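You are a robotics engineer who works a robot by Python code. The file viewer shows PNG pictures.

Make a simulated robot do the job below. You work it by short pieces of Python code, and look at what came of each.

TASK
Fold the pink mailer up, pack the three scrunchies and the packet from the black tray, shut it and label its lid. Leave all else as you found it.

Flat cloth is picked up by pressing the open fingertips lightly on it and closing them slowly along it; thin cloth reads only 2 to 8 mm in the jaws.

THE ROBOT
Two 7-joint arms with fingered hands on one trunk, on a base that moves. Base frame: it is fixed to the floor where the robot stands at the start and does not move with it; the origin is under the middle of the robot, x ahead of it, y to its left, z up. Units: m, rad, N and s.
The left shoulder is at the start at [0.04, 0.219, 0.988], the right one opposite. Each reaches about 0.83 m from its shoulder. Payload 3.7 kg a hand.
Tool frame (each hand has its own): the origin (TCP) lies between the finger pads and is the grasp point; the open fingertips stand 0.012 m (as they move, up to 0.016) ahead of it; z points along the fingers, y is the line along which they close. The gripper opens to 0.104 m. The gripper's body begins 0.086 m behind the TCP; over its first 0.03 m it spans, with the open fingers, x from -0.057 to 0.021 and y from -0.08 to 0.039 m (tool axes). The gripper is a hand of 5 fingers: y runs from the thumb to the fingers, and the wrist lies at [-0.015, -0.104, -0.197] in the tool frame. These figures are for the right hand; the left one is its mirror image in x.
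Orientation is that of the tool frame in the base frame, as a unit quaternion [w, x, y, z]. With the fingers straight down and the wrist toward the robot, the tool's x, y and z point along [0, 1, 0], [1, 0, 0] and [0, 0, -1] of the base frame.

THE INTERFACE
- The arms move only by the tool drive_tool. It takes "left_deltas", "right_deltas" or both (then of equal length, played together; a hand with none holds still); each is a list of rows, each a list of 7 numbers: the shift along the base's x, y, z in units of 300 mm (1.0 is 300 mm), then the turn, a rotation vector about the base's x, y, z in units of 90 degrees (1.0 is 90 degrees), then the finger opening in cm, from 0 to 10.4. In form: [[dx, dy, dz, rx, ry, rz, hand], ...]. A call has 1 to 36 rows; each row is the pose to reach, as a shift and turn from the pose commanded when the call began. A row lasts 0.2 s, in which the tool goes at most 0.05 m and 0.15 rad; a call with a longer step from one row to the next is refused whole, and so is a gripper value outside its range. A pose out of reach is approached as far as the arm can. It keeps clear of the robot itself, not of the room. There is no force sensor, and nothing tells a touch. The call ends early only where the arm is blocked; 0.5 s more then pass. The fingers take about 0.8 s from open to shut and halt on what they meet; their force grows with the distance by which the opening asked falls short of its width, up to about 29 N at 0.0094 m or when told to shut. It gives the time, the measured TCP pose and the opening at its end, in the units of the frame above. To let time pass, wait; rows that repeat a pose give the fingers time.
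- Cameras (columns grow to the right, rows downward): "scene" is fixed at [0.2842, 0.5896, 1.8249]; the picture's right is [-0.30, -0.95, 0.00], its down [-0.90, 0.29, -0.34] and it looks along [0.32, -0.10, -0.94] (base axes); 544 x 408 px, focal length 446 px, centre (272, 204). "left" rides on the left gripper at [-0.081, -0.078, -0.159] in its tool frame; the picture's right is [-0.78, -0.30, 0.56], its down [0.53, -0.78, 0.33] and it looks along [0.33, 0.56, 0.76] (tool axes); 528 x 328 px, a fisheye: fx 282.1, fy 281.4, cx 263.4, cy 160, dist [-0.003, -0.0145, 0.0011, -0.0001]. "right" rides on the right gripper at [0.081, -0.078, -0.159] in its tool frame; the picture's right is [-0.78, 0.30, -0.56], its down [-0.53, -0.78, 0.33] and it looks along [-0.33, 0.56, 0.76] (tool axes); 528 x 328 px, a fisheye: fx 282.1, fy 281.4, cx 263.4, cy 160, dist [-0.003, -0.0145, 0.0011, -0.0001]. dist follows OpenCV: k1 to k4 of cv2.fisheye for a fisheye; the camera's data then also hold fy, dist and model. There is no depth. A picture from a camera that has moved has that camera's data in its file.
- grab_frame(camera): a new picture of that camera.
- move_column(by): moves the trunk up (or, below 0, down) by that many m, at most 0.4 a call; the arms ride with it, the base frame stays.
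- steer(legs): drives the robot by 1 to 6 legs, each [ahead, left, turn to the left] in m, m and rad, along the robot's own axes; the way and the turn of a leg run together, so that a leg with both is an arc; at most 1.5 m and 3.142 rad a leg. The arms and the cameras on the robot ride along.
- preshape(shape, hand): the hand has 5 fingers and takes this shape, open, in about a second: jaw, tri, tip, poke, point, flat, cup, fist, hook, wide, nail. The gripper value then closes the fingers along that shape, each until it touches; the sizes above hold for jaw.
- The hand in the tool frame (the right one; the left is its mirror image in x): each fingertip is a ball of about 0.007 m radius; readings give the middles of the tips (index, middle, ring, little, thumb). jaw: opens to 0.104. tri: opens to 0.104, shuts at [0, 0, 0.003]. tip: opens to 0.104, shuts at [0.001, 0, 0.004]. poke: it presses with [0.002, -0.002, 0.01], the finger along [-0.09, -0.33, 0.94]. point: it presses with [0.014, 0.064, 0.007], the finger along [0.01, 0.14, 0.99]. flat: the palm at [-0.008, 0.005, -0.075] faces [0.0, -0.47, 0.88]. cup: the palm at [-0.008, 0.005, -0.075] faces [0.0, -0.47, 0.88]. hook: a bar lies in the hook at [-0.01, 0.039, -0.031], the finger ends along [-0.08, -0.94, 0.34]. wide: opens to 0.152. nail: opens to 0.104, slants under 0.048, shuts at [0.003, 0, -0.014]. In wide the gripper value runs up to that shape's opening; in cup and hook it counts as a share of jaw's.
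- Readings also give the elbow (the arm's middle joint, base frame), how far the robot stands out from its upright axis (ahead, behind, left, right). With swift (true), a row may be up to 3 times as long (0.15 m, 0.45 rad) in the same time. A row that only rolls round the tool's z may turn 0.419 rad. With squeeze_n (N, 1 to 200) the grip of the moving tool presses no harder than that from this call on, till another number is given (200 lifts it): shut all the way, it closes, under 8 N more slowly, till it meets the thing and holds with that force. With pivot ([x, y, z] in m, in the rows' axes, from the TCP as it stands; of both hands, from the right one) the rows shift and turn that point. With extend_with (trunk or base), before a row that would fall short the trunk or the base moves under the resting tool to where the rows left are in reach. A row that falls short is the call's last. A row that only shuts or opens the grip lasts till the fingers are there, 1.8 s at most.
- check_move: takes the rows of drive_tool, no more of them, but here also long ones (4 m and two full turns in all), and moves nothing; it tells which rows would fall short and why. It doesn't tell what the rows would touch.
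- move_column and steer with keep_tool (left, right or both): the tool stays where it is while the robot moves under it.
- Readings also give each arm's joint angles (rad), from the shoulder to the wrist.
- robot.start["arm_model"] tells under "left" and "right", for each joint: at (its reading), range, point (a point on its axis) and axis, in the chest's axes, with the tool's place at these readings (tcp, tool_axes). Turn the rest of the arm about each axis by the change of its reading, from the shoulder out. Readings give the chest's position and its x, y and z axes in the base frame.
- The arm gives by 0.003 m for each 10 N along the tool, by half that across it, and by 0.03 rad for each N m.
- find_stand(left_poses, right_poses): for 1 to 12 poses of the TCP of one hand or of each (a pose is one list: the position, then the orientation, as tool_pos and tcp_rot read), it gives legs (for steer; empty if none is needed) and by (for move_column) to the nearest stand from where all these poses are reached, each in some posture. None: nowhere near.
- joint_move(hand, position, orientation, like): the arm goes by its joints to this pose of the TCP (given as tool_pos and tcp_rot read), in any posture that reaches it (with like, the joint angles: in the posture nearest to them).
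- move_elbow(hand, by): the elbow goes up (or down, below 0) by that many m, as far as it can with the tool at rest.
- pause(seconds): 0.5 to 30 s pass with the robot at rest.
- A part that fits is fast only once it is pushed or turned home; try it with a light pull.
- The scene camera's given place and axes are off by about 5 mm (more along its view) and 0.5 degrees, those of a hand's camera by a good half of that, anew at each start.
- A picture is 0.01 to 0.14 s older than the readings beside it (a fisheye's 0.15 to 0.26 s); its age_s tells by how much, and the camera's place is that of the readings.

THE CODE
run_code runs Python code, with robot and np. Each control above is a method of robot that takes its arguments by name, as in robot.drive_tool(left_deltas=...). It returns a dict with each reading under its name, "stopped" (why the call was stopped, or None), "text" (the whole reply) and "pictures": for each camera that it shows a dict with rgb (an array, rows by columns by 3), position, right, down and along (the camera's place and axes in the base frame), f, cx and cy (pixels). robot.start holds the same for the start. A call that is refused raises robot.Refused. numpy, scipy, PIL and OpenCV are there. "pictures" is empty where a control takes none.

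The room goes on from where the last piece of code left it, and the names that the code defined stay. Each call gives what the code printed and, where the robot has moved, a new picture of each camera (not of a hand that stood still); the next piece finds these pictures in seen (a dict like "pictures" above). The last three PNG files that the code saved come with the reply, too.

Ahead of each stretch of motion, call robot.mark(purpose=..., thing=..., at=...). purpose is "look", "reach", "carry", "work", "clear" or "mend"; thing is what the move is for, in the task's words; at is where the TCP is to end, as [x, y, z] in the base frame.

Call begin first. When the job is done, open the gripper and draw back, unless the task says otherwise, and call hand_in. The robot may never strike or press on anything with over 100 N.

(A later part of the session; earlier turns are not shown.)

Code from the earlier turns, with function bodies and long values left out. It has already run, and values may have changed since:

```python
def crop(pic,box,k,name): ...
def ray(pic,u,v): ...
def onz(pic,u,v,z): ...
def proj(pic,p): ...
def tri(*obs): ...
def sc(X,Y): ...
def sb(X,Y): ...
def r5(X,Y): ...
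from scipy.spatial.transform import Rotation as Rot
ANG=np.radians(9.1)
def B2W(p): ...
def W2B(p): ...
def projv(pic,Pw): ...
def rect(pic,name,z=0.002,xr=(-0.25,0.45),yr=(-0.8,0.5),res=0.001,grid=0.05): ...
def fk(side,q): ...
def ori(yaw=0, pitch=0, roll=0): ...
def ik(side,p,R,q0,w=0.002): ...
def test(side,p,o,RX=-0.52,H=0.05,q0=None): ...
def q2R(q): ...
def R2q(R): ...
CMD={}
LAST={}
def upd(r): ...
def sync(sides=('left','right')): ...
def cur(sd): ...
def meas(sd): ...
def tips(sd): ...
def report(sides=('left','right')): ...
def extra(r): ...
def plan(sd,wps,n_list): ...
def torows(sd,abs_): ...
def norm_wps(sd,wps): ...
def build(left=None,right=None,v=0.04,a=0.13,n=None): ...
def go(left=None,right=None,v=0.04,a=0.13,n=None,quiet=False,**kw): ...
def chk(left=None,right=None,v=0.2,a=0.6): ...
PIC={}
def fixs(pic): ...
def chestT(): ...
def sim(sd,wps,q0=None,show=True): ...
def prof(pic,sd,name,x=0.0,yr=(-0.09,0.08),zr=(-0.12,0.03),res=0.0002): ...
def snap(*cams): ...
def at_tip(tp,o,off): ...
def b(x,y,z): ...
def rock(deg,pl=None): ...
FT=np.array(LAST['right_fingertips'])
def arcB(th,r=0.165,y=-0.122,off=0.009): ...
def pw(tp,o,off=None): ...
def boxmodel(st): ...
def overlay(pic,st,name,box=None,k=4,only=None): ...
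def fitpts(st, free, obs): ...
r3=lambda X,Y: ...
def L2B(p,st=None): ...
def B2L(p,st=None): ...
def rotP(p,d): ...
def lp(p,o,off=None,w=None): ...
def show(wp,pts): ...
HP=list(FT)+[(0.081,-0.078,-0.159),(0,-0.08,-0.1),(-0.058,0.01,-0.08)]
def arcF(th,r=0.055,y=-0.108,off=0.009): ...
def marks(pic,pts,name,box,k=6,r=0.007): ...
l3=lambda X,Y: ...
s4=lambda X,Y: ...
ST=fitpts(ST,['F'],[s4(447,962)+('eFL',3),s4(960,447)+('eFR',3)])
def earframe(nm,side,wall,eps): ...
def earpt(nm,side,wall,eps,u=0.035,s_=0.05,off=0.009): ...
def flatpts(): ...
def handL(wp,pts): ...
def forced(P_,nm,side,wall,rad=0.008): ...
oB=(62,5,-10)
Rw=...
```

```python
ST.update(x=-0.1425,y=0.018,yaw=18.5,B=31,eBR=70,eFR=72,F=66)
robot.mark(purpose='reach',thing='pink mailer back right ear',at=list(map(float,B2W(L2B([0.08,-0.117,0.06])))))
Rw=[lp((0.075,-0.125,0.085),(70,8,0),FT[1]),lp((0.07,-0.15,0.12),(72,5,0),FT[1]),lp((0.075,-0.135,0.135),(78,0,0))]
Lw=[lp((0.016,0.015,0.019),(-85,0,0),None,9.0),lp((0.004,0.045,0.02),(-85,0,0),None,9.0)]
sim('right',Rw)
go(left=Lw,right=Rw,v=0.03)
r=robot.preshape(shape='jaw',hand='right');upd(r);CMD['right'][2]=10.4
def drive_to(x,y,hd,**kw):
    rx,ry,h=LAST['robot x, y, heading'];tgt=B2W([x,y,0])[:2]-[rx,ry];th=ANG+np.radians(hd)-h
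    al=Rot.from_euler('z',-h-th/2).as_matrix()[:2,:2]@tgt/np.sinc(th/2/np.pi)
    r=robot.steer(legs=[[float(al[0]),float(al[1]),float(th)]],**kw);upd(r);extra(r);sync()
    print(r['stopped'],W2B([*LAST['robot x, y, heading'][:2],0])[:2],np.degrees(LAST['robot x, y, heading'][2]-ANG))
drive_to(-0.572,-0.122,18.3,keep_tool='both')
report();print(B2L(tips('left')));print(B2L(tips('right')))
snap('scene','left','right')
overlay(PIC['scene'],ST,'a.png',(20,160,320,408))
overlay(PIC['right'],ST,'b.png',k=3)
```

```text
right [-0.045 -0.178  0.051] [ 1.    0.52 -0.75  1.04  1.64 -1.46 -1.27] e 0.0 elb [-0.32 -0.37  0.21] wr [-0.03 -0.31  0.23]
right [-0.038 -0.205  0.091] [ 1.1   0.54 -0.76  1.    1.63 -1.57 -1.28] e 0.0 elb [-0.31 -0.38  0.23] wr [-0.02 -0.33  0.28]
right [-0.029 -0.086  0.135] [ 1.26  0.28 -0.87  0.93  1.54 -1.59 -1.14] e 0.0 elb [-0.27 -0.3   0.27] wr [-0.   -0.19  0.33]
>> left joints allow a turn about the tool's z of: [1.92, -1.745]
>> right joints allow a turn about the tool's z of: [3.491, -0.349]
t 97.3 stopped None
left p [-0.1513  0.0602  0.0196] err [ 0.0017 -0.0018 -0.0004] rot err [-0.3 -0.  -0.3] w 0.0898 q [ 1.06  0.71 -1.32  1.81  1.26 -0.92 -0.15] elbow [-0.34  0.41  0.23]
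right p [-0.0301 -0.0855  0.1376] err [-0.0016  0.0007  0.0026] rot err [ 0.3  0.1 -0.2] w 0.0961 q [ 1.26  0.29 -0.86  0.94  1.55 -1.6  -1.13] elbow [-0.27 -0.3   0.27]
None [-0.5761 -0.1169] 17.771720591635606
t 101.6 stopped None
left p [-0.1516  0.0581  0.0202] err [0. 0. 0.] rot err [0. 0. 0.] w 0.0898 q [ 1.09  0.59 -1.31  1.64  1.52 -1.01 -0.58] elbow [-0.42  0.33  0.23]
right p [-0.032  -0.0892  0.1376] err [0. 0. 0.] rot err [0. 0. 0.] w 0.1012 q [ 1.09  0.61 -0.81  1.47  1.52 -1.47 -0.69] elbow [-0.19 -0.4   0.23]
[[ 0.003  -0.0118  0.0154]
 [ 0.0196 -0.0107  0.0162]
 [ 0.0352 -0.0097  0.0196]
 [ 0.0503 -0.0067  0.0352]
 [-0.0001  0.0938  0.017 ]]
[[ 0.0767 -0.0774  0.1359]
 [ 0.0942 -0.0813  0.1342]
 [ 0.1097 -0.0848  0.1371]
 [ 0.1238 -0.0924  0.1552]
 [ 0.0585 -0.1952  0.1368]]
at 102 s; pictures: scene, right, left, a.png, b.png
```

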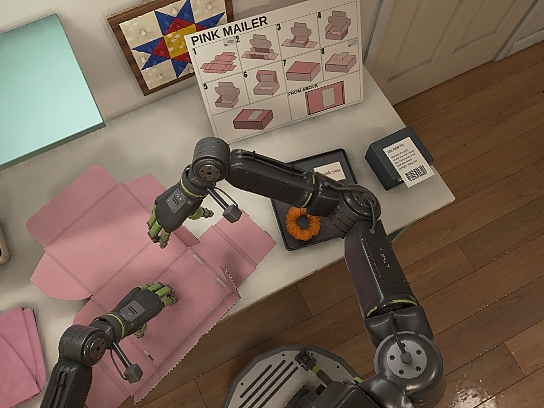

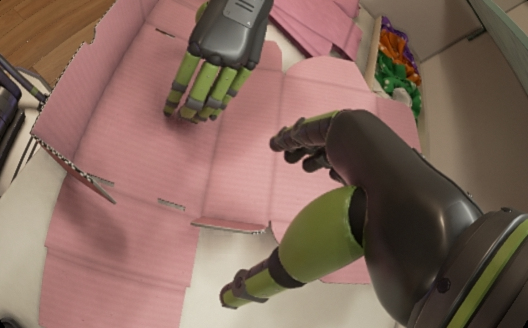

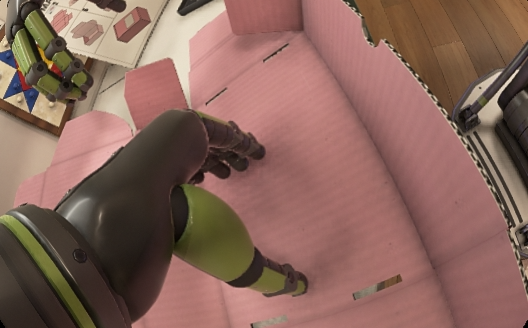

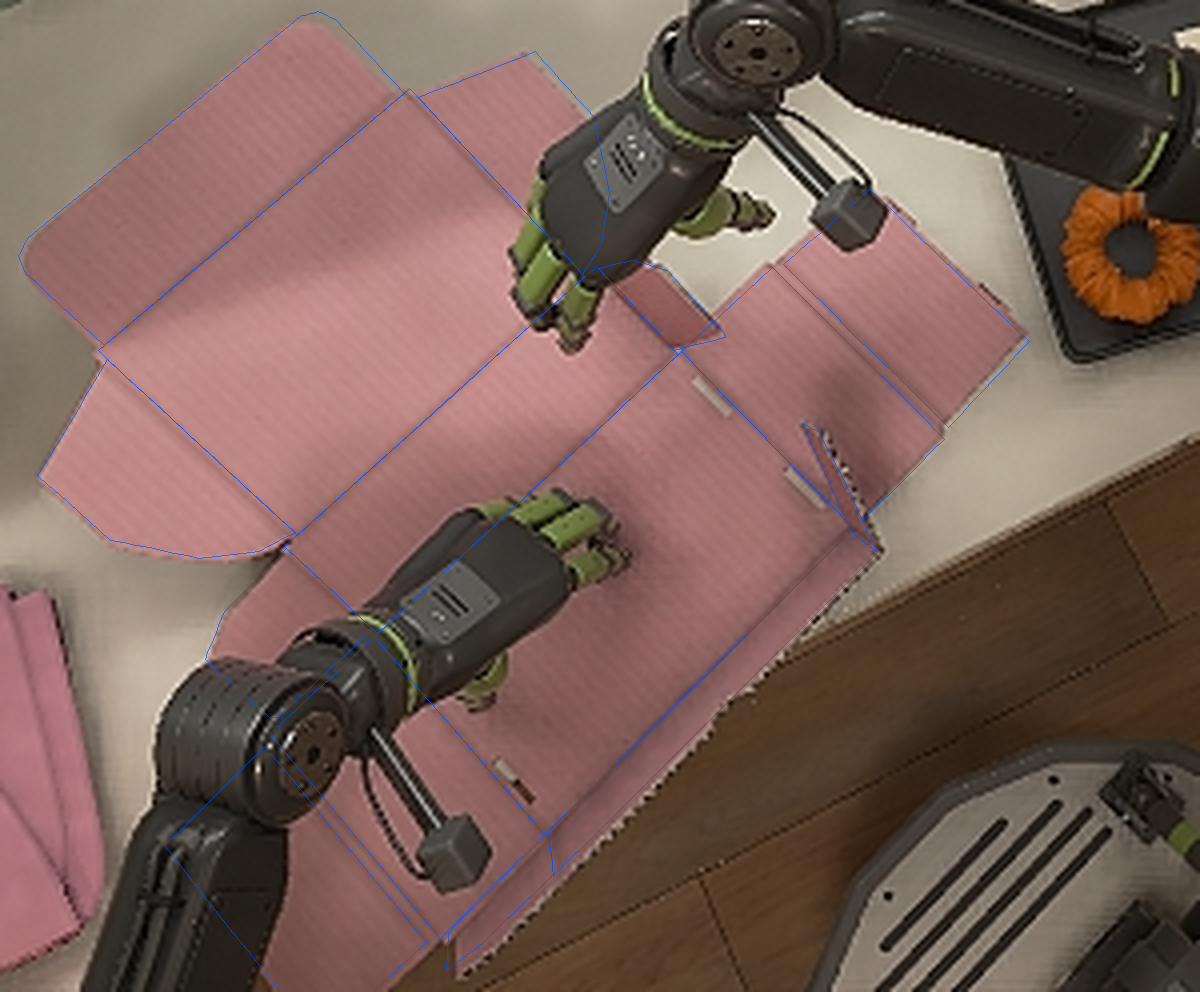

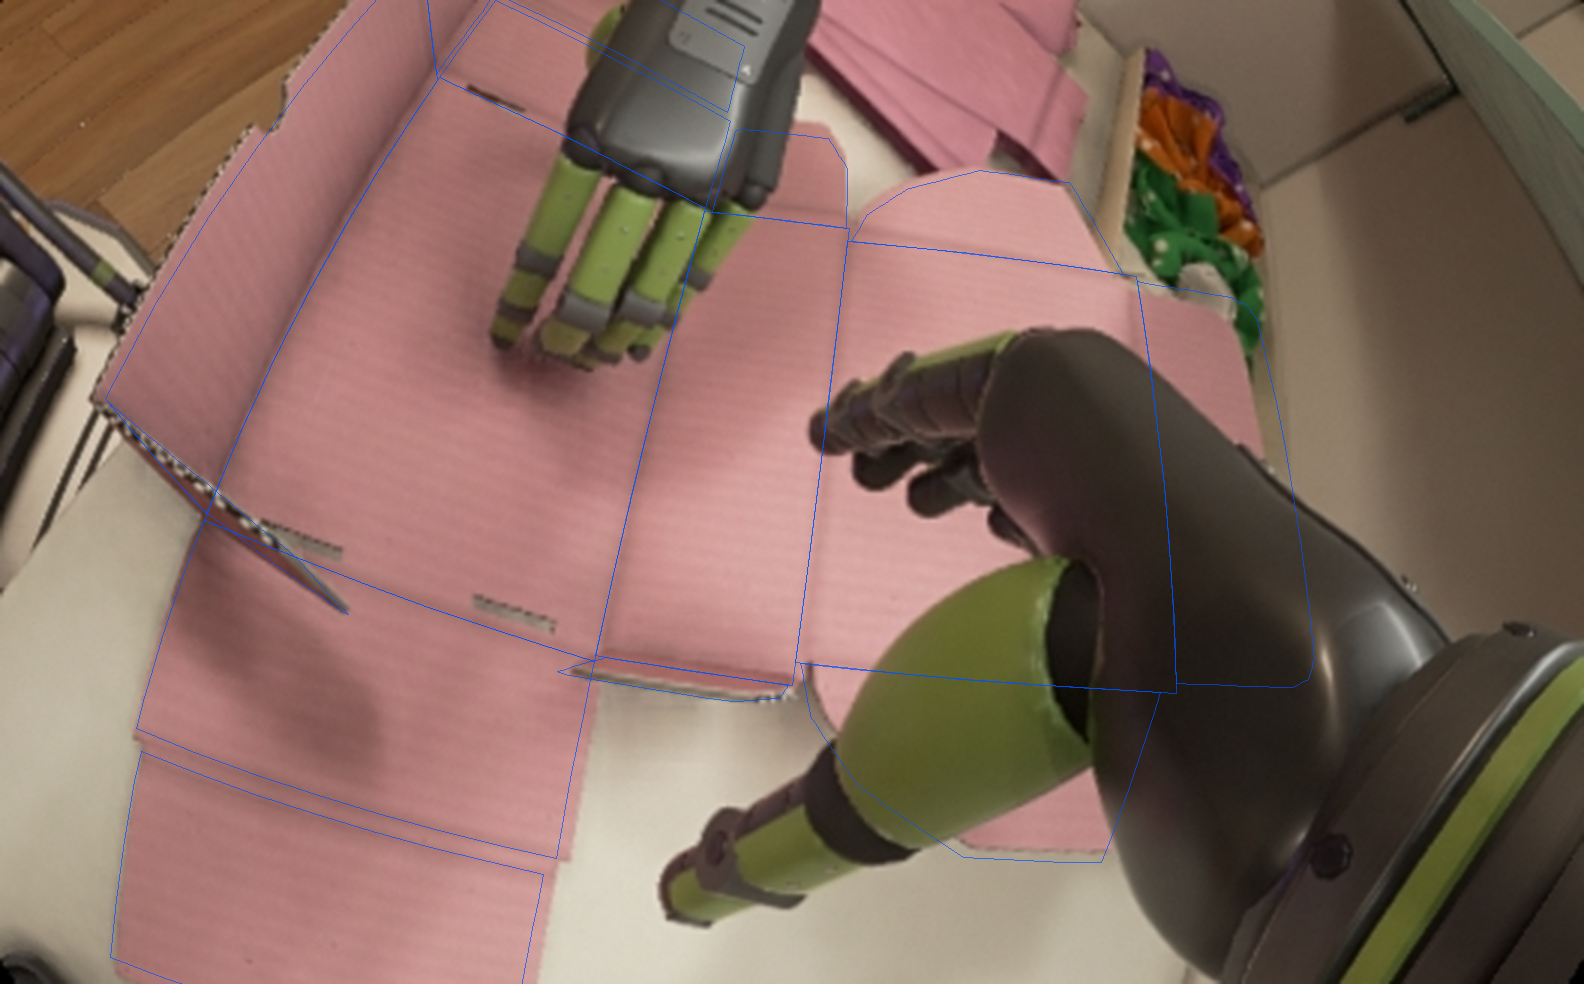

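```python
ST.update(B=29,F=63)
HB=np.array([0.0765,0,0.001]);G0=np.array([0.081,-0.1175,0.059])
def earhold(dB,roll,w=None,dz=0):
    p=HB+Rot.from_euler('y',-dB,degrees=True).apply(G0-HB);return lp(p+[0,0,dz],(90,0,roll),None,w)
Rw=[lp((0.091,-0.122,0.10),(88,0,12),None,7.8),earhold(0,17,7.5)]
Rr2=[earhold(d,17-d*0.98) for d in (8,16,24,32,40,48,56,62)]
q=sim('right',Rw+Rr2)
show(Rr2[-1],[(0.081,-0.078,-0.159),(0.01,-0.04,-0.085),(-0.042,0.01,-0.012),(-0.058,0.02,-0.08),(0,0,0)])
chk(right=Rw+Rr2)
```

```text
right [-0.017 -0.069  0.1  ] [ 1.18  0.37 -0.85  0.96  1.6  -1.65 -0.99] e 0.0 elb [-0.17 -0.33  0.24] wr [ 0.07 -0.15  0.29]
right [-0.028 -0.068  0.059] [ 1.15  0.31 -0.88  0.81  1.61 -1.67 -1.08] e 0.0 elb [-0.17 -0.31  0.23] wr [ 0.07 -0.14  0.24]
right [-0.036 -0.07   0.059] [ 1.07  0.42 -0.86  1.1   1.57 -1.57 -1.02] e 0.0 elb [-0.18 -0.34  0.21] wr [ 0.04 -0.15  0.25]
right [-0.044 -0.073  0.058] [ 0.99  0.5  -0.84  1.32  1.51 -1.47 -0.98] e 0.0 elb [-0.19 -0.37  0.2 ] wr [ 0.01 -0.17  0.25]
right [-0.051 -0.075  0.056] [ 0.92  0.57 -0.82  1.51  1.44 -1.36 -0.96] e 0.0 elb [-0.2  -0.4   0.19] wr [-0.03 -0.18  0.25]
right [-0.058 -0.078  0.053] [ 0.84  0.64 -0.81  1.67  1.36 -1.25 -0.95] e 0.0 elb [-0.22 -0.42  0.18] wr [-0.06 -0.19  0.25]
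right [-0.065 -0.08   0.048] [ 0.75  0.7  -0.8   1.8   1.25 -1.14 -0.95] e 0.0 elb [-0.23 -0.44  0.17] wr [-0.09 -0.2   0.24]
right [-0.071 -0.082  0.043] [ 0.66  0.75 -0.79  1.91  1.12 -1.02 -0.95] e 0.0 elb [-0.25 -0.46  0.16] wr [-0.12 -0.21  0.22]
right [-0.076 -0.084  0.037] [ 0.56  0.78 -0.78  1.99  0.98 -0.89 -0.95] e 0.0 elb [-0.27 -0.48  0.15] wr [-0.15 -0.22  0.2 ]
right [-0.079 -0.085  0.032] [ 0.48  0.8  -0.77  2.04  0.86 -0.8  -0.95] e 0.0 elb [-0.29 -0.49  0.14] wr [-0.17 -0.22  0.19]
[[-0.141, -0.195, 0.091], [-0.039, -0.158, 0.087], [0.049, -0.108, 0.07], [0.014, -0.097, 0.13], [0.027, -0.118, 0.032]]
every row is in reach
right fingertips at the last pose, as now bent (base frame): [[0.529, 0.735, 0.786], [0.541, 0.742, 0.796], [0.549, 0.746, 0.81], [0.55, 0.741, 0.833], [0.587, 0.632, 0.791]]
at 102 s; pictures: scene
```

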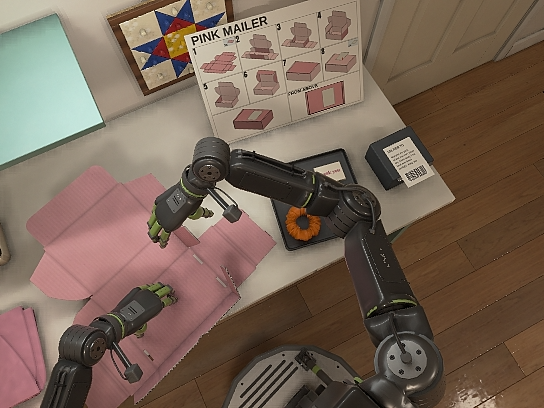

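```python
Lw=[None,lp((0.004,0.045,0.007),(-85,0,0),None,9.0)]
go(left=Lw,right=Rw,v=0.02)
go(right=[(None,None,2.0),(None,None,0.0)],n=[3,2])
print(LAST['right_fingertips']);print(B2L(tips('right')))
snap('scene','left','right')
ST.update(eBR=90)
overlay(PIC['right'],ST,'b.png',(100,60,400,328),k=4)
```

```text
>> left joints allow a turn about the tool's z of: [2.443, -2.094]
>> right joints allow a turn about the tool's z of: [3.316, -0.175]
t 103.9 stopped None
left p [-0.1513  0.06    0.0146] err [ 0.0017 -0.002   0.0076] rot err [-0.7 -0.7 -0.1] w 0.0922 q [ 1.07  0.6  -1.31  1.63  1.52 -0.99 -0.61] elbow [-0.42  0.33  0.22]
right p [-0.0273 -0.0666  0.0593] err [0.0011 0.0011 0.0003] rot err [-0.1  0.3  0. ] w 0.0773 q [ 1.16  0.3  -0.89  0.77  1.61 -1.67 -1.1 ] elbow [-0.17 -0.3   0.23]
>> right joints allow a turn about the tool's z of: [3.316, -0.175]
t 106.8 stopped None
right p [-0.0271 -0.0648  0.0606] err [0.0013 0.0029 0.0016] rot err [ 0.1  0.3 -0. ] w 0.012 q [ 1.16  0.3  -0.89  0.78  1.61 -1.67 -1.1 ] elbow [-0.17 -0.3   0.23]
[[0.0028, 0.0111, 0.003], [-0.0109, 0.0114, 0.0024], [-0.0271, 0.0103, 0.0011], [-0.0432, 0.0111, -0.0124], [0.0007, -0.0002, -0.0018]]
[[ 0.0796 -0.1041  0.0586]
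 [ 0.0928 -0.1037  0.0551]
 [ 0.1087 -0.1048  0.0516]
 [ 0.1281 -0.1041  0.0597]
 [ 0.083  -0.1154  0.0625]]
at 107 s; pictures: scene, right, left, b.png
```

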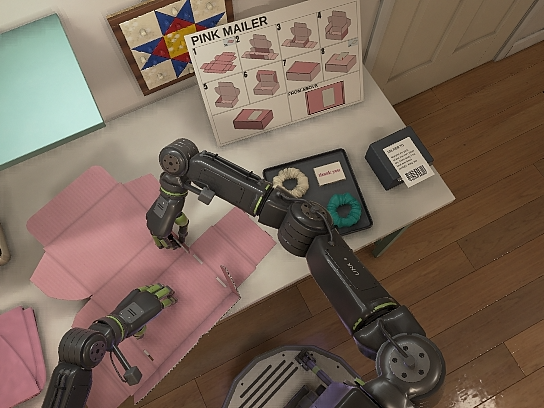

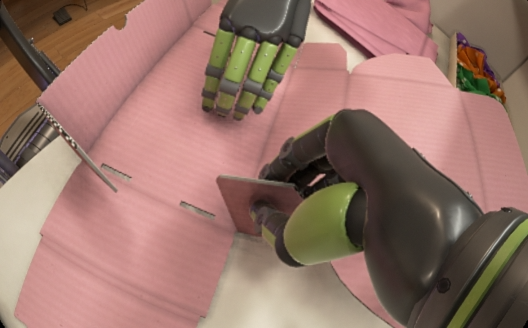

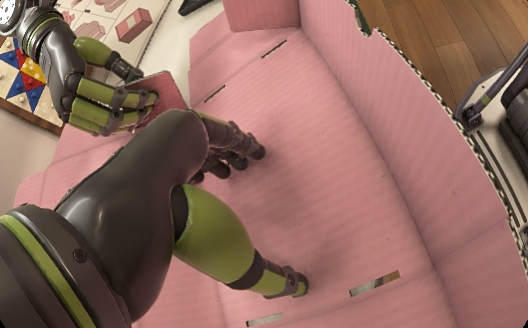

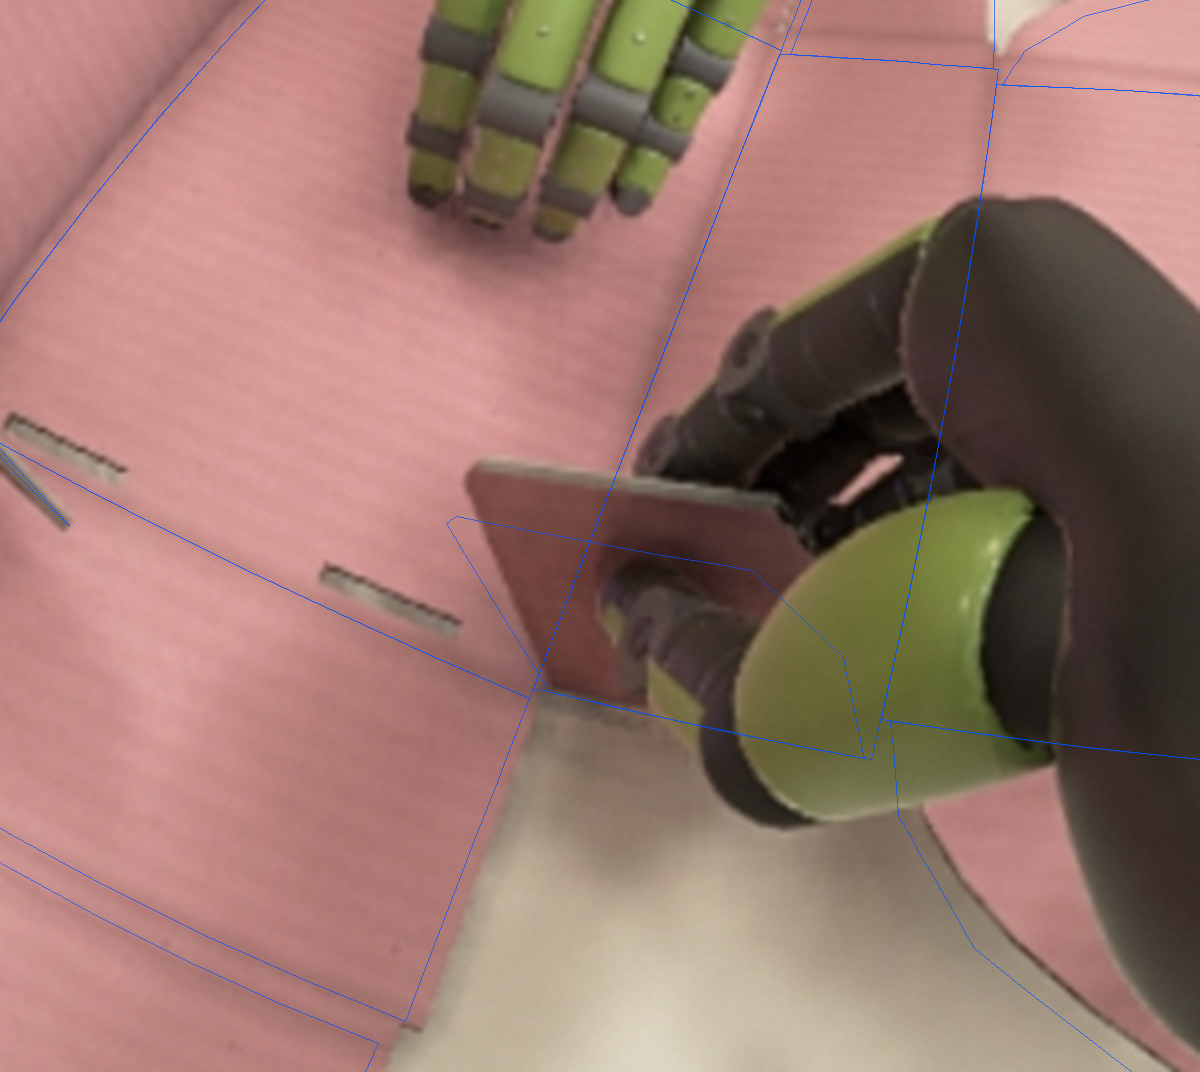

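```python
robot.mark(purpose='work',thing='pink mailer back wall',at=list(map(float,B2W(Rr2[-2][0]))))
G0=G0+[0,-0.004,0]
Rr2=[earhold(d,17-d*0.98) for d in (8,16,24,32,40,48,56,62)]
go(right=Rr2[:-1],v=0.02,a=0.1)
print(LAST['right_fingertips']);print(B2L(tips('right')))
snap('scene','left','right')
ST.update(B=85,eBR=93)
overlay(PIC['right'],ST,'b.png',(0,0,528,328),k=3)
overlay(PIC['scene'],ST,'a.png',(20,160,320,408))
```

```text
>> right joints allow a turn about the tool's z of: [1.571, -3.84]
t 110.2 stopped None
right p [-0.0757 -0.0854  0.0413] err [-0.0011  0.002   0.0041] rot err [ 0.2 -0.1  0.4] w 0.0088 q [ 0.6   0.82 -0.83  1.99  1.02 -0.86 -0.95] elbow [-0.27 -0.48  0.17]
[[0.0044, 0.0102, 0.0022], [-0.0094, 0.0094, 0.0024], [-0.028, 0.0102, 0.0006], [-0.042, 0.0098, -0.0126], [0.0013, -0.0027, -0.0013]]
[[ 0.0284 -0.1091  0.0369]
 [ 0.0394 -0.1098  0.0452]
 [ 0.0529 -0.109   0.0581]
 [ 0.0558 -0.1094  0.0771]
 [ 0.0288 -0.122   0.0415]]
at 110 s; pictures: scene, right, b.png, a.png
```

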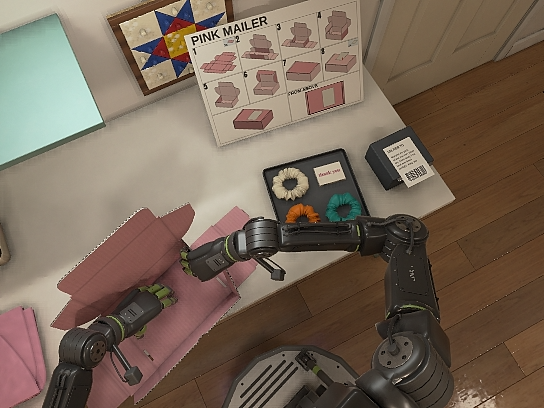

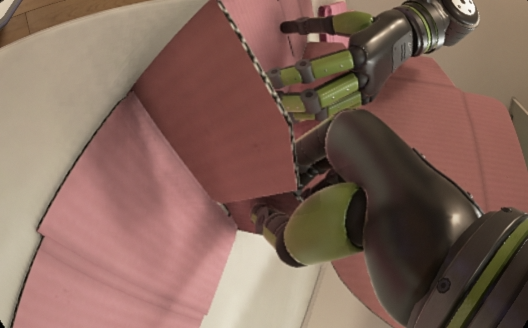

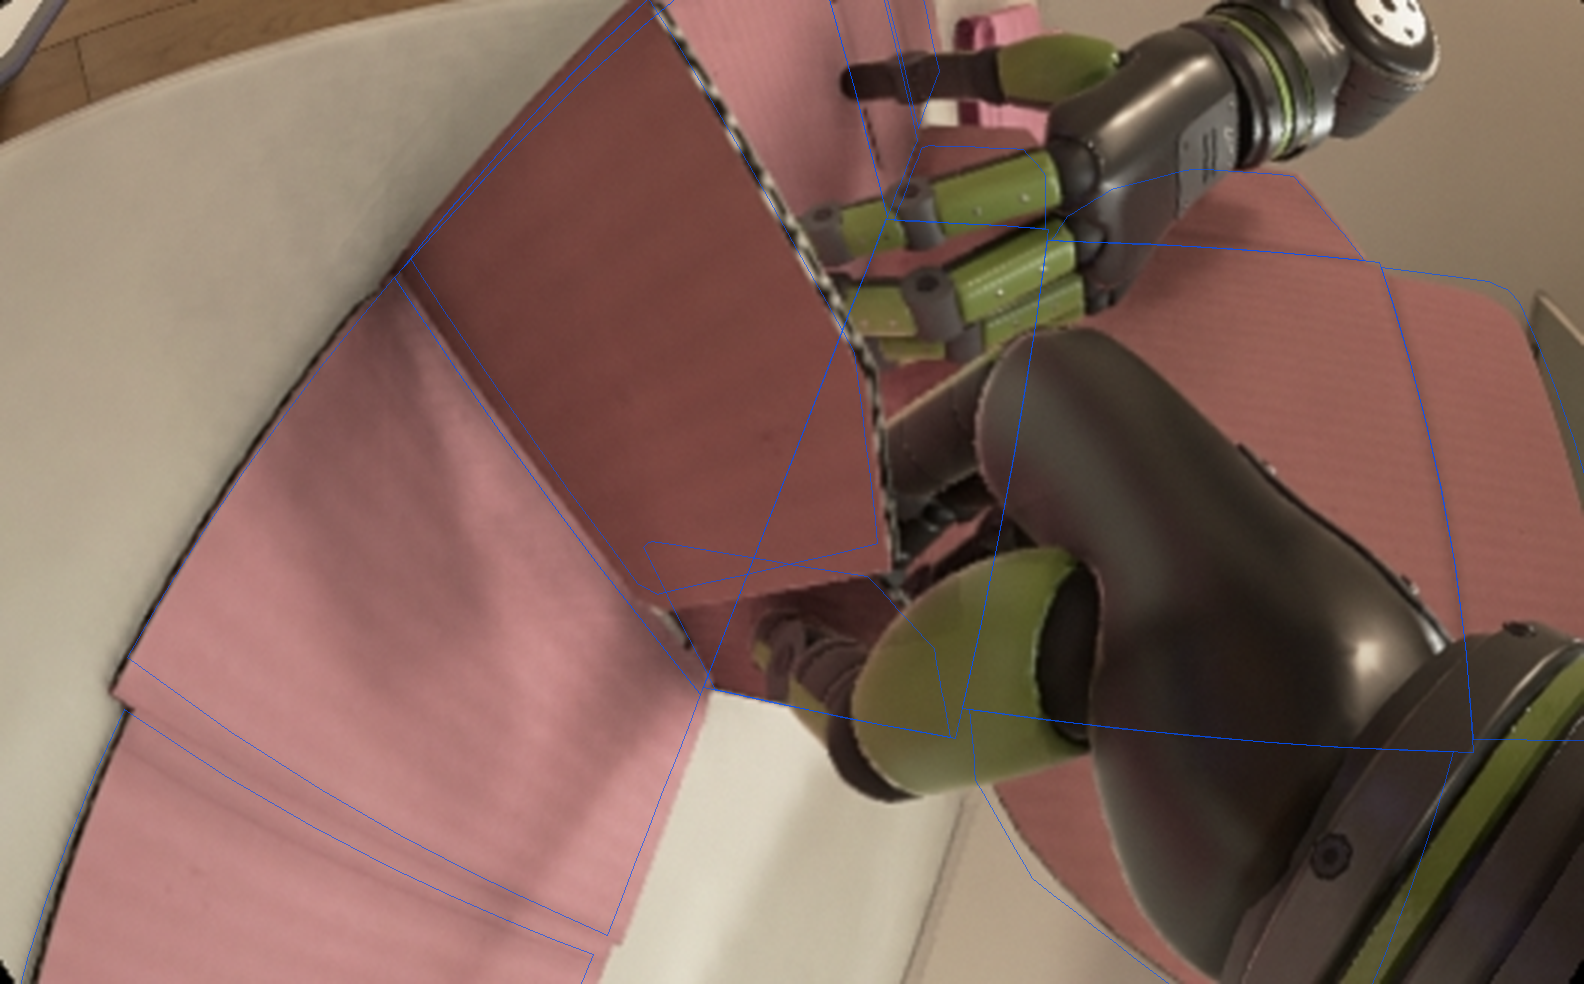

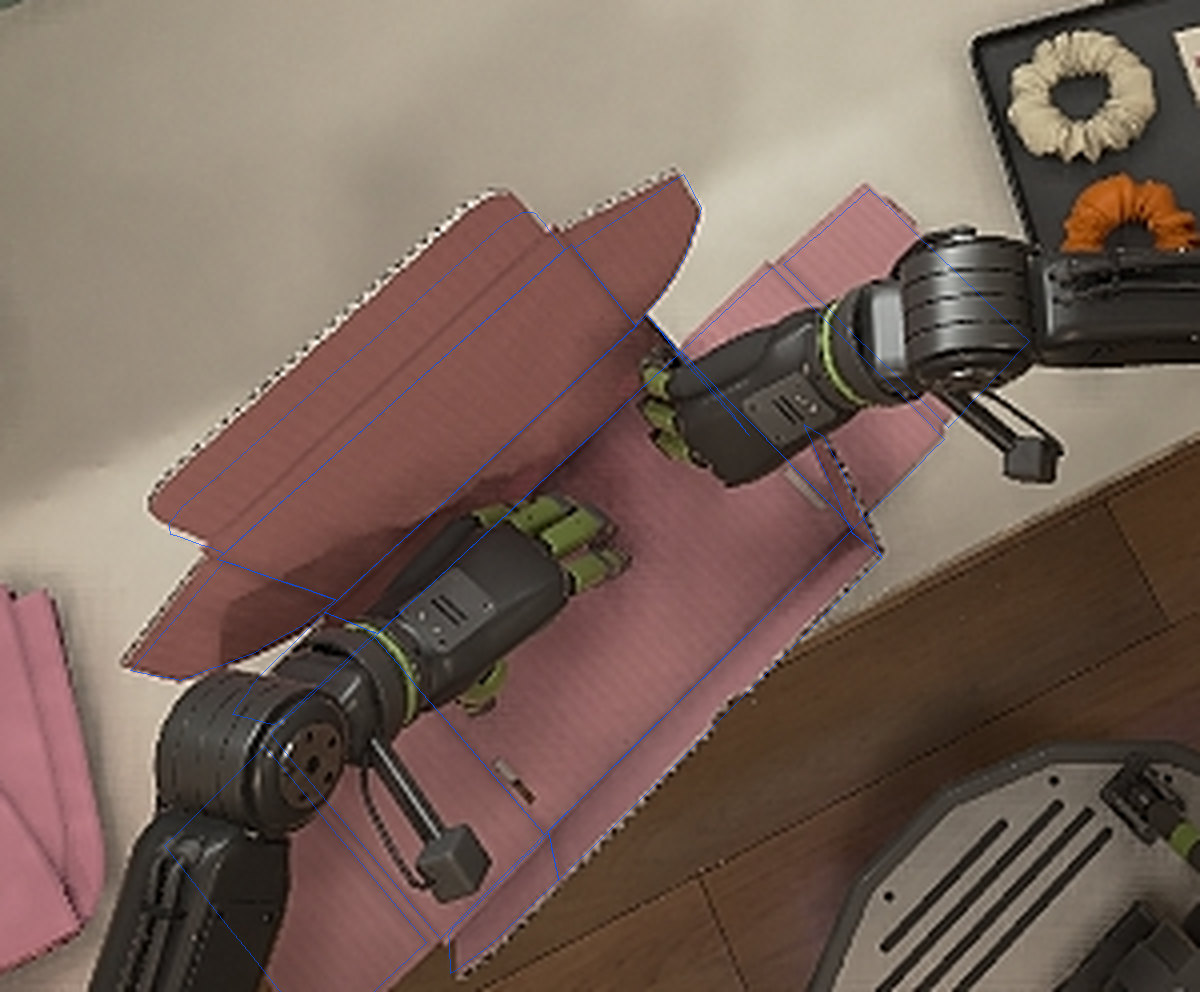

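```python
ST.update(lid=0,y=0.019)
MX=np.array([-1,1,1.]);FTL=FT*MX;HPL=[np.array(h)*MX for h in HP]
robot.mark(purpose='reach',thing='pink mailer back left ear',at=list(map(float,B2W(lp((0.10,0.168,0.04),(-80,10,0),FTL[0])[0]))))
Lw=[lp((0.0,0.06,0.05),(-83,0,0),None,9.5),lp((-0.005,0.17,0.09),(-80,4,0),None,10.4),lp((0.03,0.31,0.06),(-78,8,0),None,10.4)]
Rw=[None,earhold(60,-41),earhold(64,-44,dz=-0.001)]
sim('left',Lw)
go(left=Lw,right=Rw,v=0.04)
r=robot.preshape(shape='flat',hand='left');upd(r)
print(LAST['left_fingertips']);print(B2L(tips('left')));print(B2L(tips('right')))
snap('scene','left','right')
ST.update(B=92)
overlay(PIC['left'],ST,'b.png',(0,0,528,328),k=3)
overlay(PIC['scene'],ST,'a.png',(0,160,300,408))
```

```text
left [-0.162  0.076  0.05 ] [ 1.13  0.67 -1.28  1.71  1.54 -1.05 -0.53] e 0.0 elb [-0.43  0.34  0.24] wr [-0.19  0.18  0.25]
left [-0.201  0.179  0.09 ] [ 1.09  0.98 -1.14  1.79  1.78 -1.08 -0.75] e 0.0 elb [-0.52  0.39  0.26] wr [-0.24  0.29  0.28]
left [-0.212  0.322  0.06 ] [ 0.96  1.09 -1.02  1.39  2.05 -1.21 -1.28] e 0.0 elb [-0.56  0.4   0.26] wr [-0.27  0.44  0.24]
>> left joints allow a turn about the tool's z of: [2.094, -3.665]
>> right joints allow a turn about the tool's z of: [1.396, -3.84]
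t 113.4 stopped None
left p [-0.2126  0.3229  0.058 ] err [-0.0002  0.0004 -0.002 ] rot err [-0.  -0.2  0.1] w 0.1028 q [ 0.98  1.09 -1.06  1.41  2.06 -1.19 -1.27] elbow [-0.56  0.4   0.27]
right p [-0.0774 -0.0856  0.0348] err [0.0015 0.0022 0.0053] rot err [ 0.4 -0.   0.4] w 0.0084 q [ 0.52  0.84 -0.82  2.03  0.9  -0.74 -0.95] elbow [-0.29 -0.49  0.16]
[[-0.0111, 0.0911, -0.0187], [0.011, 0.1032, -0.0161], [0.032, 0.0949, -0.0218], [0.0533, 0.0706, -0.0308], [-0.047, 0.0522, -0.0451]]
[[ 0.0378  0.2225  0.0893]
 [ 0.062   0.2151  0.0884]
 [ 0.0806  0.2283  0.0929]
 [ 0.0961  0.2575  0.0985]
 [-0.0062  0.2562  0.11  ]]
[[ 0.0268 -0.1097  0.0302]
 [ 0.0368 -0.1105  0.0397]
 [ 0.0483 -0.1118  0.0524]
 [ 0.0496 -0.1113  0.0723]
 [ 0.0266 -0.1227  0.0348]]
at 114 s; pictures: scene, right, left, b.png, a.png
```

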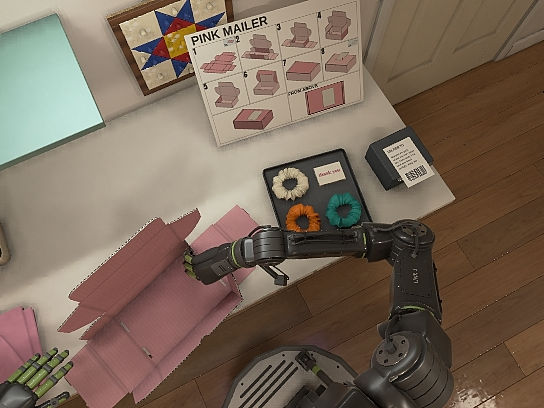

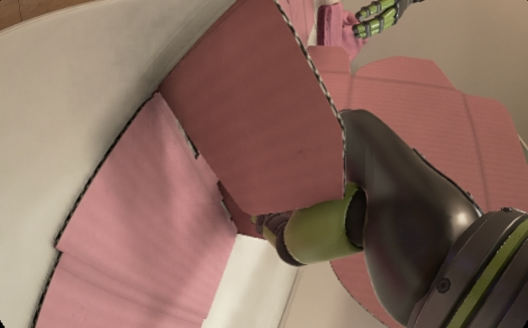

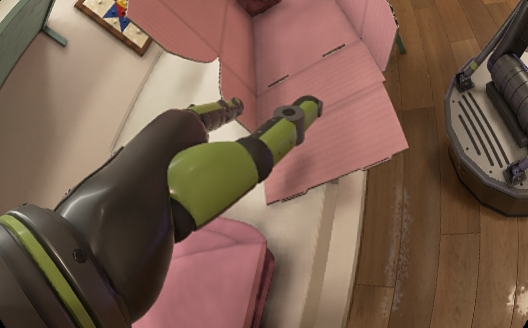

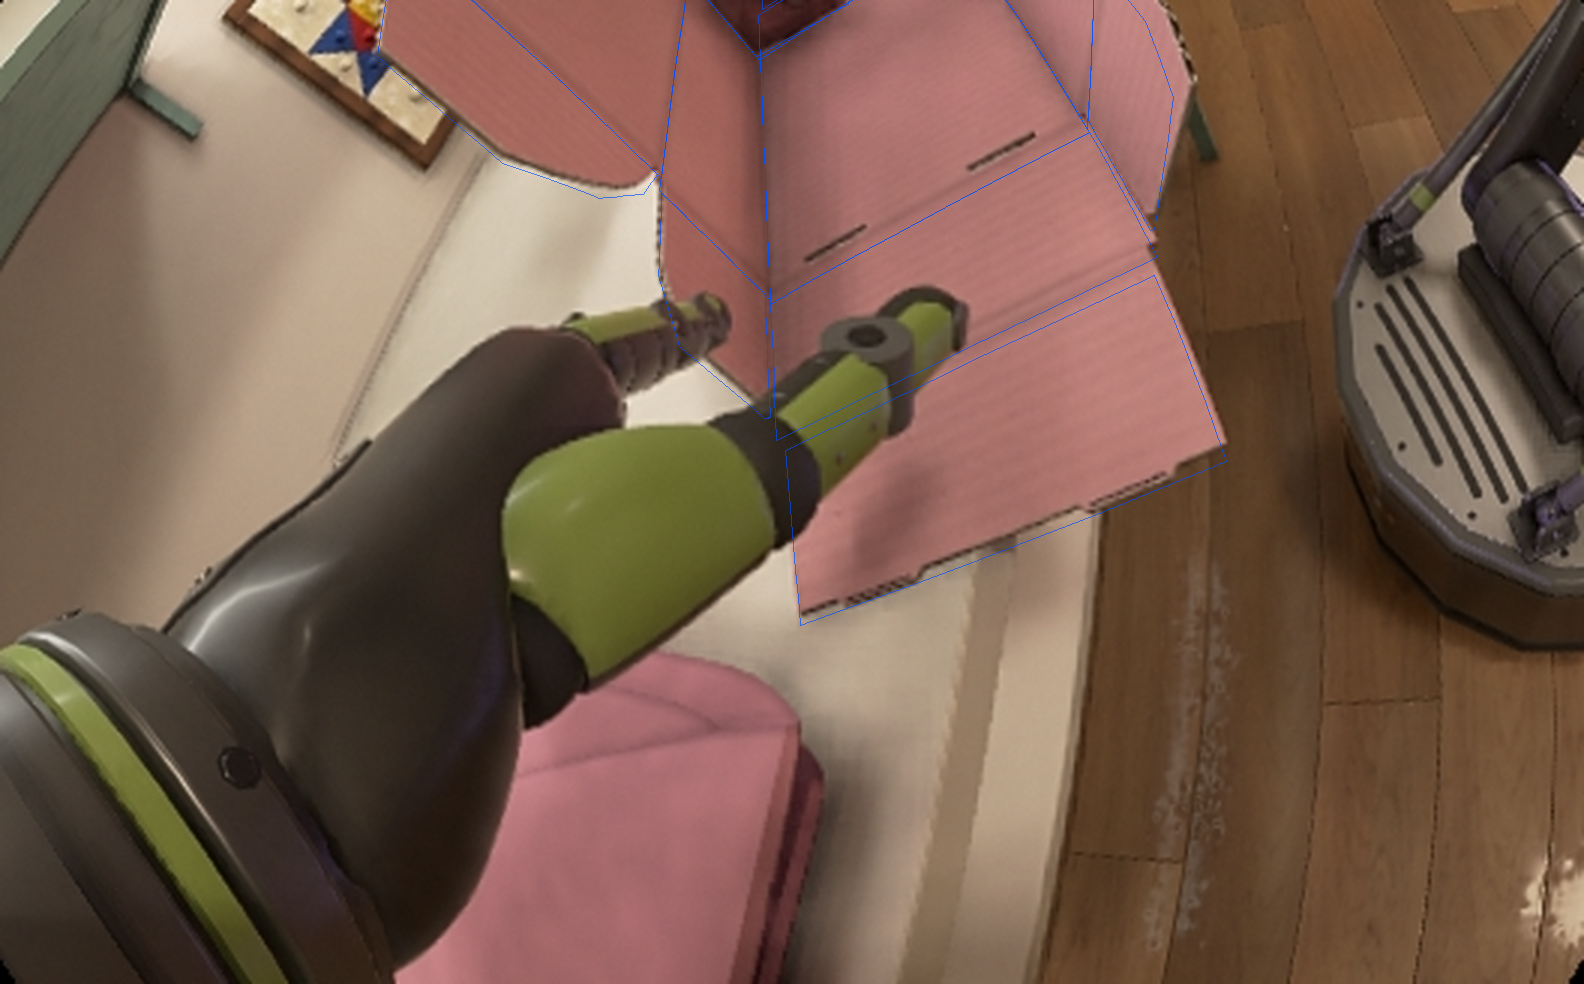

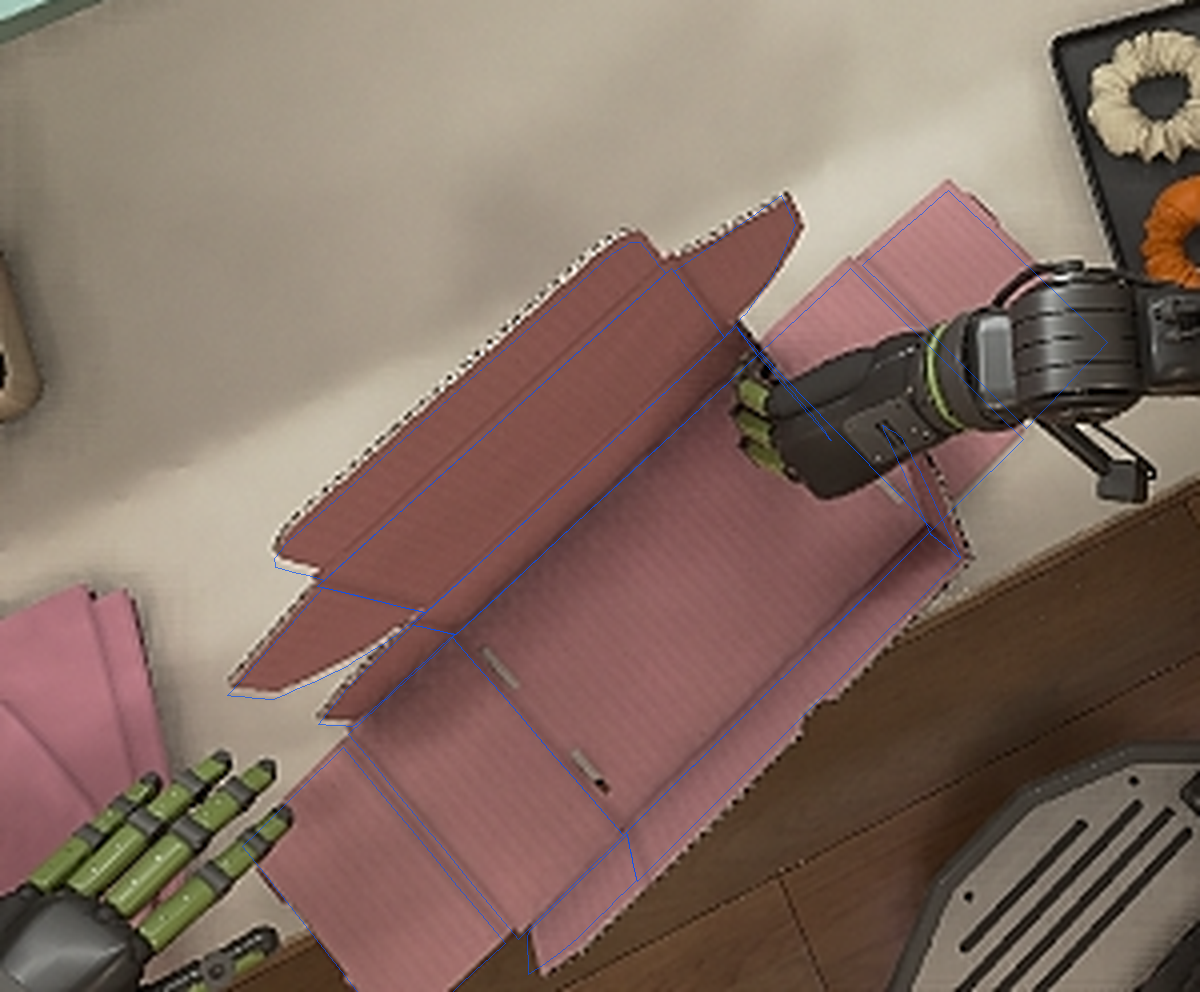

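```python
ST.update(y=0.0175,x=-0.142,F=61)
def flatL(): return flatpts()*MX
oL=(-80,10,0)
Lw=[lp((0.10,0.215,0.055),oL,FTL[0]),lp(earpt('B','L',92,-12,u=0.04,s_=0.05),oL,FTL[0]),lp(earpt('B','L',92,20,u=0.04),oL,FTL[0]),lp(earpt('B','L',92,50,u=0.04,s_=0.055),(-78,10,0),FTL[0]),
    lp(earpt('B','L',92,80,u=0.037,s_=0.048),(-76,10,0),FTL[1]),lp(earpt('B','L',92,108,u=0.04,s_=0.044),(-74,10,0),FTL[2]),lp(earpt('B','L',92,136,u=0.04,s_=0.05),(-74,10,0),FTL[2])]
pr=cur('left')
for w_ in Lw:
    for t in (0.5,1):
        wp=(pr[0]+(w_[0]-pr[0])*t,w_[1]);P_=handL(wp,flatL())
        ins=(P_[:,1]<0.125)
        print(forced(P_,'B','L',92),'maxx',P_[ins,0].max().round(3) if ins.any() else None,end=' ')
    print();show(w_,HPL);pr=w_
sim('left',Lw)
```

```text
None maxx None None maxx None 
[[0.1, 0.215, 0.055], [0.124, 0.21, 0.052], [0.143, 0.221, 0.055], [0.161, 0.25, 0.062], [0.065, 0.252, 0.07], [-0.002, 0.395, 0.157], [0.079, 0.401, 0.099], [0.152, 0.321, 0.095]]
None maxx None (-8, np.int64(0), np.float64(0.067), np.float64(0.051)) maxx None 
[[0.094, 0.164, 0.042], [0.118, 0.159, 0.039], [0.138, 0.17, 0.041], [0.155, 0.199, 0.049], [0.059, 0.201, 0.056], [-0.008, 0.344, 0.144], [0.073, 0.35, 0.085], [0.146, 0.27, 0.081]]
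(4, np.int64(0), np.float64(0.067), np.float64(0.051)) maxx None (19, np.int64(0), np.float64(0.051), np.float64(0.04)) maxx None 
[[0.066, 0.167, 0.041], [0.09, 0.162, 0.038], [0.11, 0.173, 0.04], [0.127, 0.202, 0.048], [0.031, 0.204, 0.055], [-0.036, 0.347, 0.143], [0.045, 0.353, 0.084], [0.119, 0.273, 0.08]]
(33, np.int64(0), np.float64(0.051), np.float64(0.04)) maxx None (49, np.int64(0), np.float64(0.056), np.float64(0.04)) maxx None 
[[0.039, 0.159, 0.04], [0.063, 0.155, 0.037], [0.082, 0.167, 0.039], [0.098, 0.196, 0.047], [0.002, 0.195, 0.054], [-0.07, 0.336, 0.142], [0.011, 0.345, 0.083], [0.087, 0.267, 0.079]]
(66, np.int64(0), np.float64(0.06), np.float64(0.04)) maxx None (79, np.int64(1), np.float64(0.049), np.float64(0.037)) maxx None 
[[0.006, 0.138, 0.04], [0.03, 0.134, 0.036], [0.048, 0.147, 0.039], [0.064, 0.177, 0.047], [-0.032, 0.173, 0.054], [-0.109, 0.311, 0.142], [-0.028, 0.322, 0.083], [0.05, 0.247, 0.079]]
(99, np.int64(1), np.float64(0.053), np.float64(0.037)) maxx 0.022 (113, np.int64(1), np.float64(0.066), np.float64(0.038)) maxx 0.031 
[[-0.012, 0.102, 0.04], [0.012, 0.099, 0.037], [0.031, 0.112, 0.039], [0.045, 0.142, 0.047], [-0.051, 0.135, 0.054], [-0.132, 0.27, 0.142], [-0.052, 0.285, 0.083], [0.029, 0.212, 0.079]]
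(123, np.int64(1), np.float64(0.069), np.float64(0.038)) maxx 0.032 (135, np.int64(2), np.float64(0.051), np.float64(0.04)) maxx 0.048 
[[-0.009, 0.077, 0.04], [0.015, 0.074, 0.037], [0.034, 0.087, 0.04], [0.048, 0.118, 0.047], [-0.047, 0.11, 0.055], [-0.129, 0.246, 0.142], [-0.049, 0.26, 0.084], [0.032, 0.188, 0.08]]
left [-0.149  0.339  0.014] [ 1.04  0.81 -1.07  0.92  2.06 -1.31 -1.52] e 0.0 elb [-0.47  0.37  0.24] wr [-0.2   0.47  0.19]
left [-0.138  0.289  0.001] [ 1.    0.79 -1.1   1.07  2.03 -1.19 -1.41] e 0.0 elb [-0.47  0.37  0.23] wr [-0.19  0.42  0.18]
left [-0.165  0.283 -0.   ] [ 0.94  0.89 -1.09  1.22  2.03 -1.13 -1.37] e 0.0 elb [-0.5   0.38  0.23] wr [-0.22  0.41  0.18]
left [-0.192  0.265 -0.001] [ 0.88  0.99 -1.1   1.42  2.02 -1.02 -1.27] e 0.0 elb [-0.54  0.39  0.23] wr [-0.25  0.39  0.18]
left [-0.219  0.233 -0.001] [ 0.83  1.07 -1.13  1.64  1.97 -0.88 -1.14] e 0.0 elb [-0.56  0.4   0.24] wr [-0.28  0.36  0.17]
left [-0.228  0.192 -0.001] [ 0.82  1.08 -1.17  1.79  1.83 -0.76 -0.94] e 0.0 elb [-0.57  0.4   0.24] wr [-0.29  0.31  0.18]
left [-0.216  0.169 -0.001] [ 0.85  1.03 -1.2   1.8   1.75 -0.75 -0.84] e 0.0 elb [-0.55  0.39  0.23] wr [-0.28  0.29  0.18]
at 114 s; pictures: none, as the robot has not moved
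```

```python
robot.mark(purpose='work',thing='pink mailer back left ear',at=list(map(float,B2W(Lw[-1][0]))))
go(left=Lw[:-1],v=[0.035,0.025,0.016,0.016,0.018,0.02])
snap('scene','left','right')
ST.update(eBL=113)
overlay(PIC['left'],ST,'b.png',(0,0,528,328),k=3)
overlay(PIC['scene'],ST,'a.png',(0,160,300,408))
```

```text
>> left joints allow a turn about the tool's z of: [2.618, -0.349]
t 118.2 stopped None
left p [-0.2271  0.192  -0.0016] err [ 0.0004  0.0003 -0.0005] rot err [-0.1 -0.3  0. ] w 0.0 q [ 0.81  1.07 -1.16  1.78  1.82 -0.77 -0.94] elbow [-0.57  0.4   0.24]
at 118 s; pictures: scene, left, b.png, a.png
```

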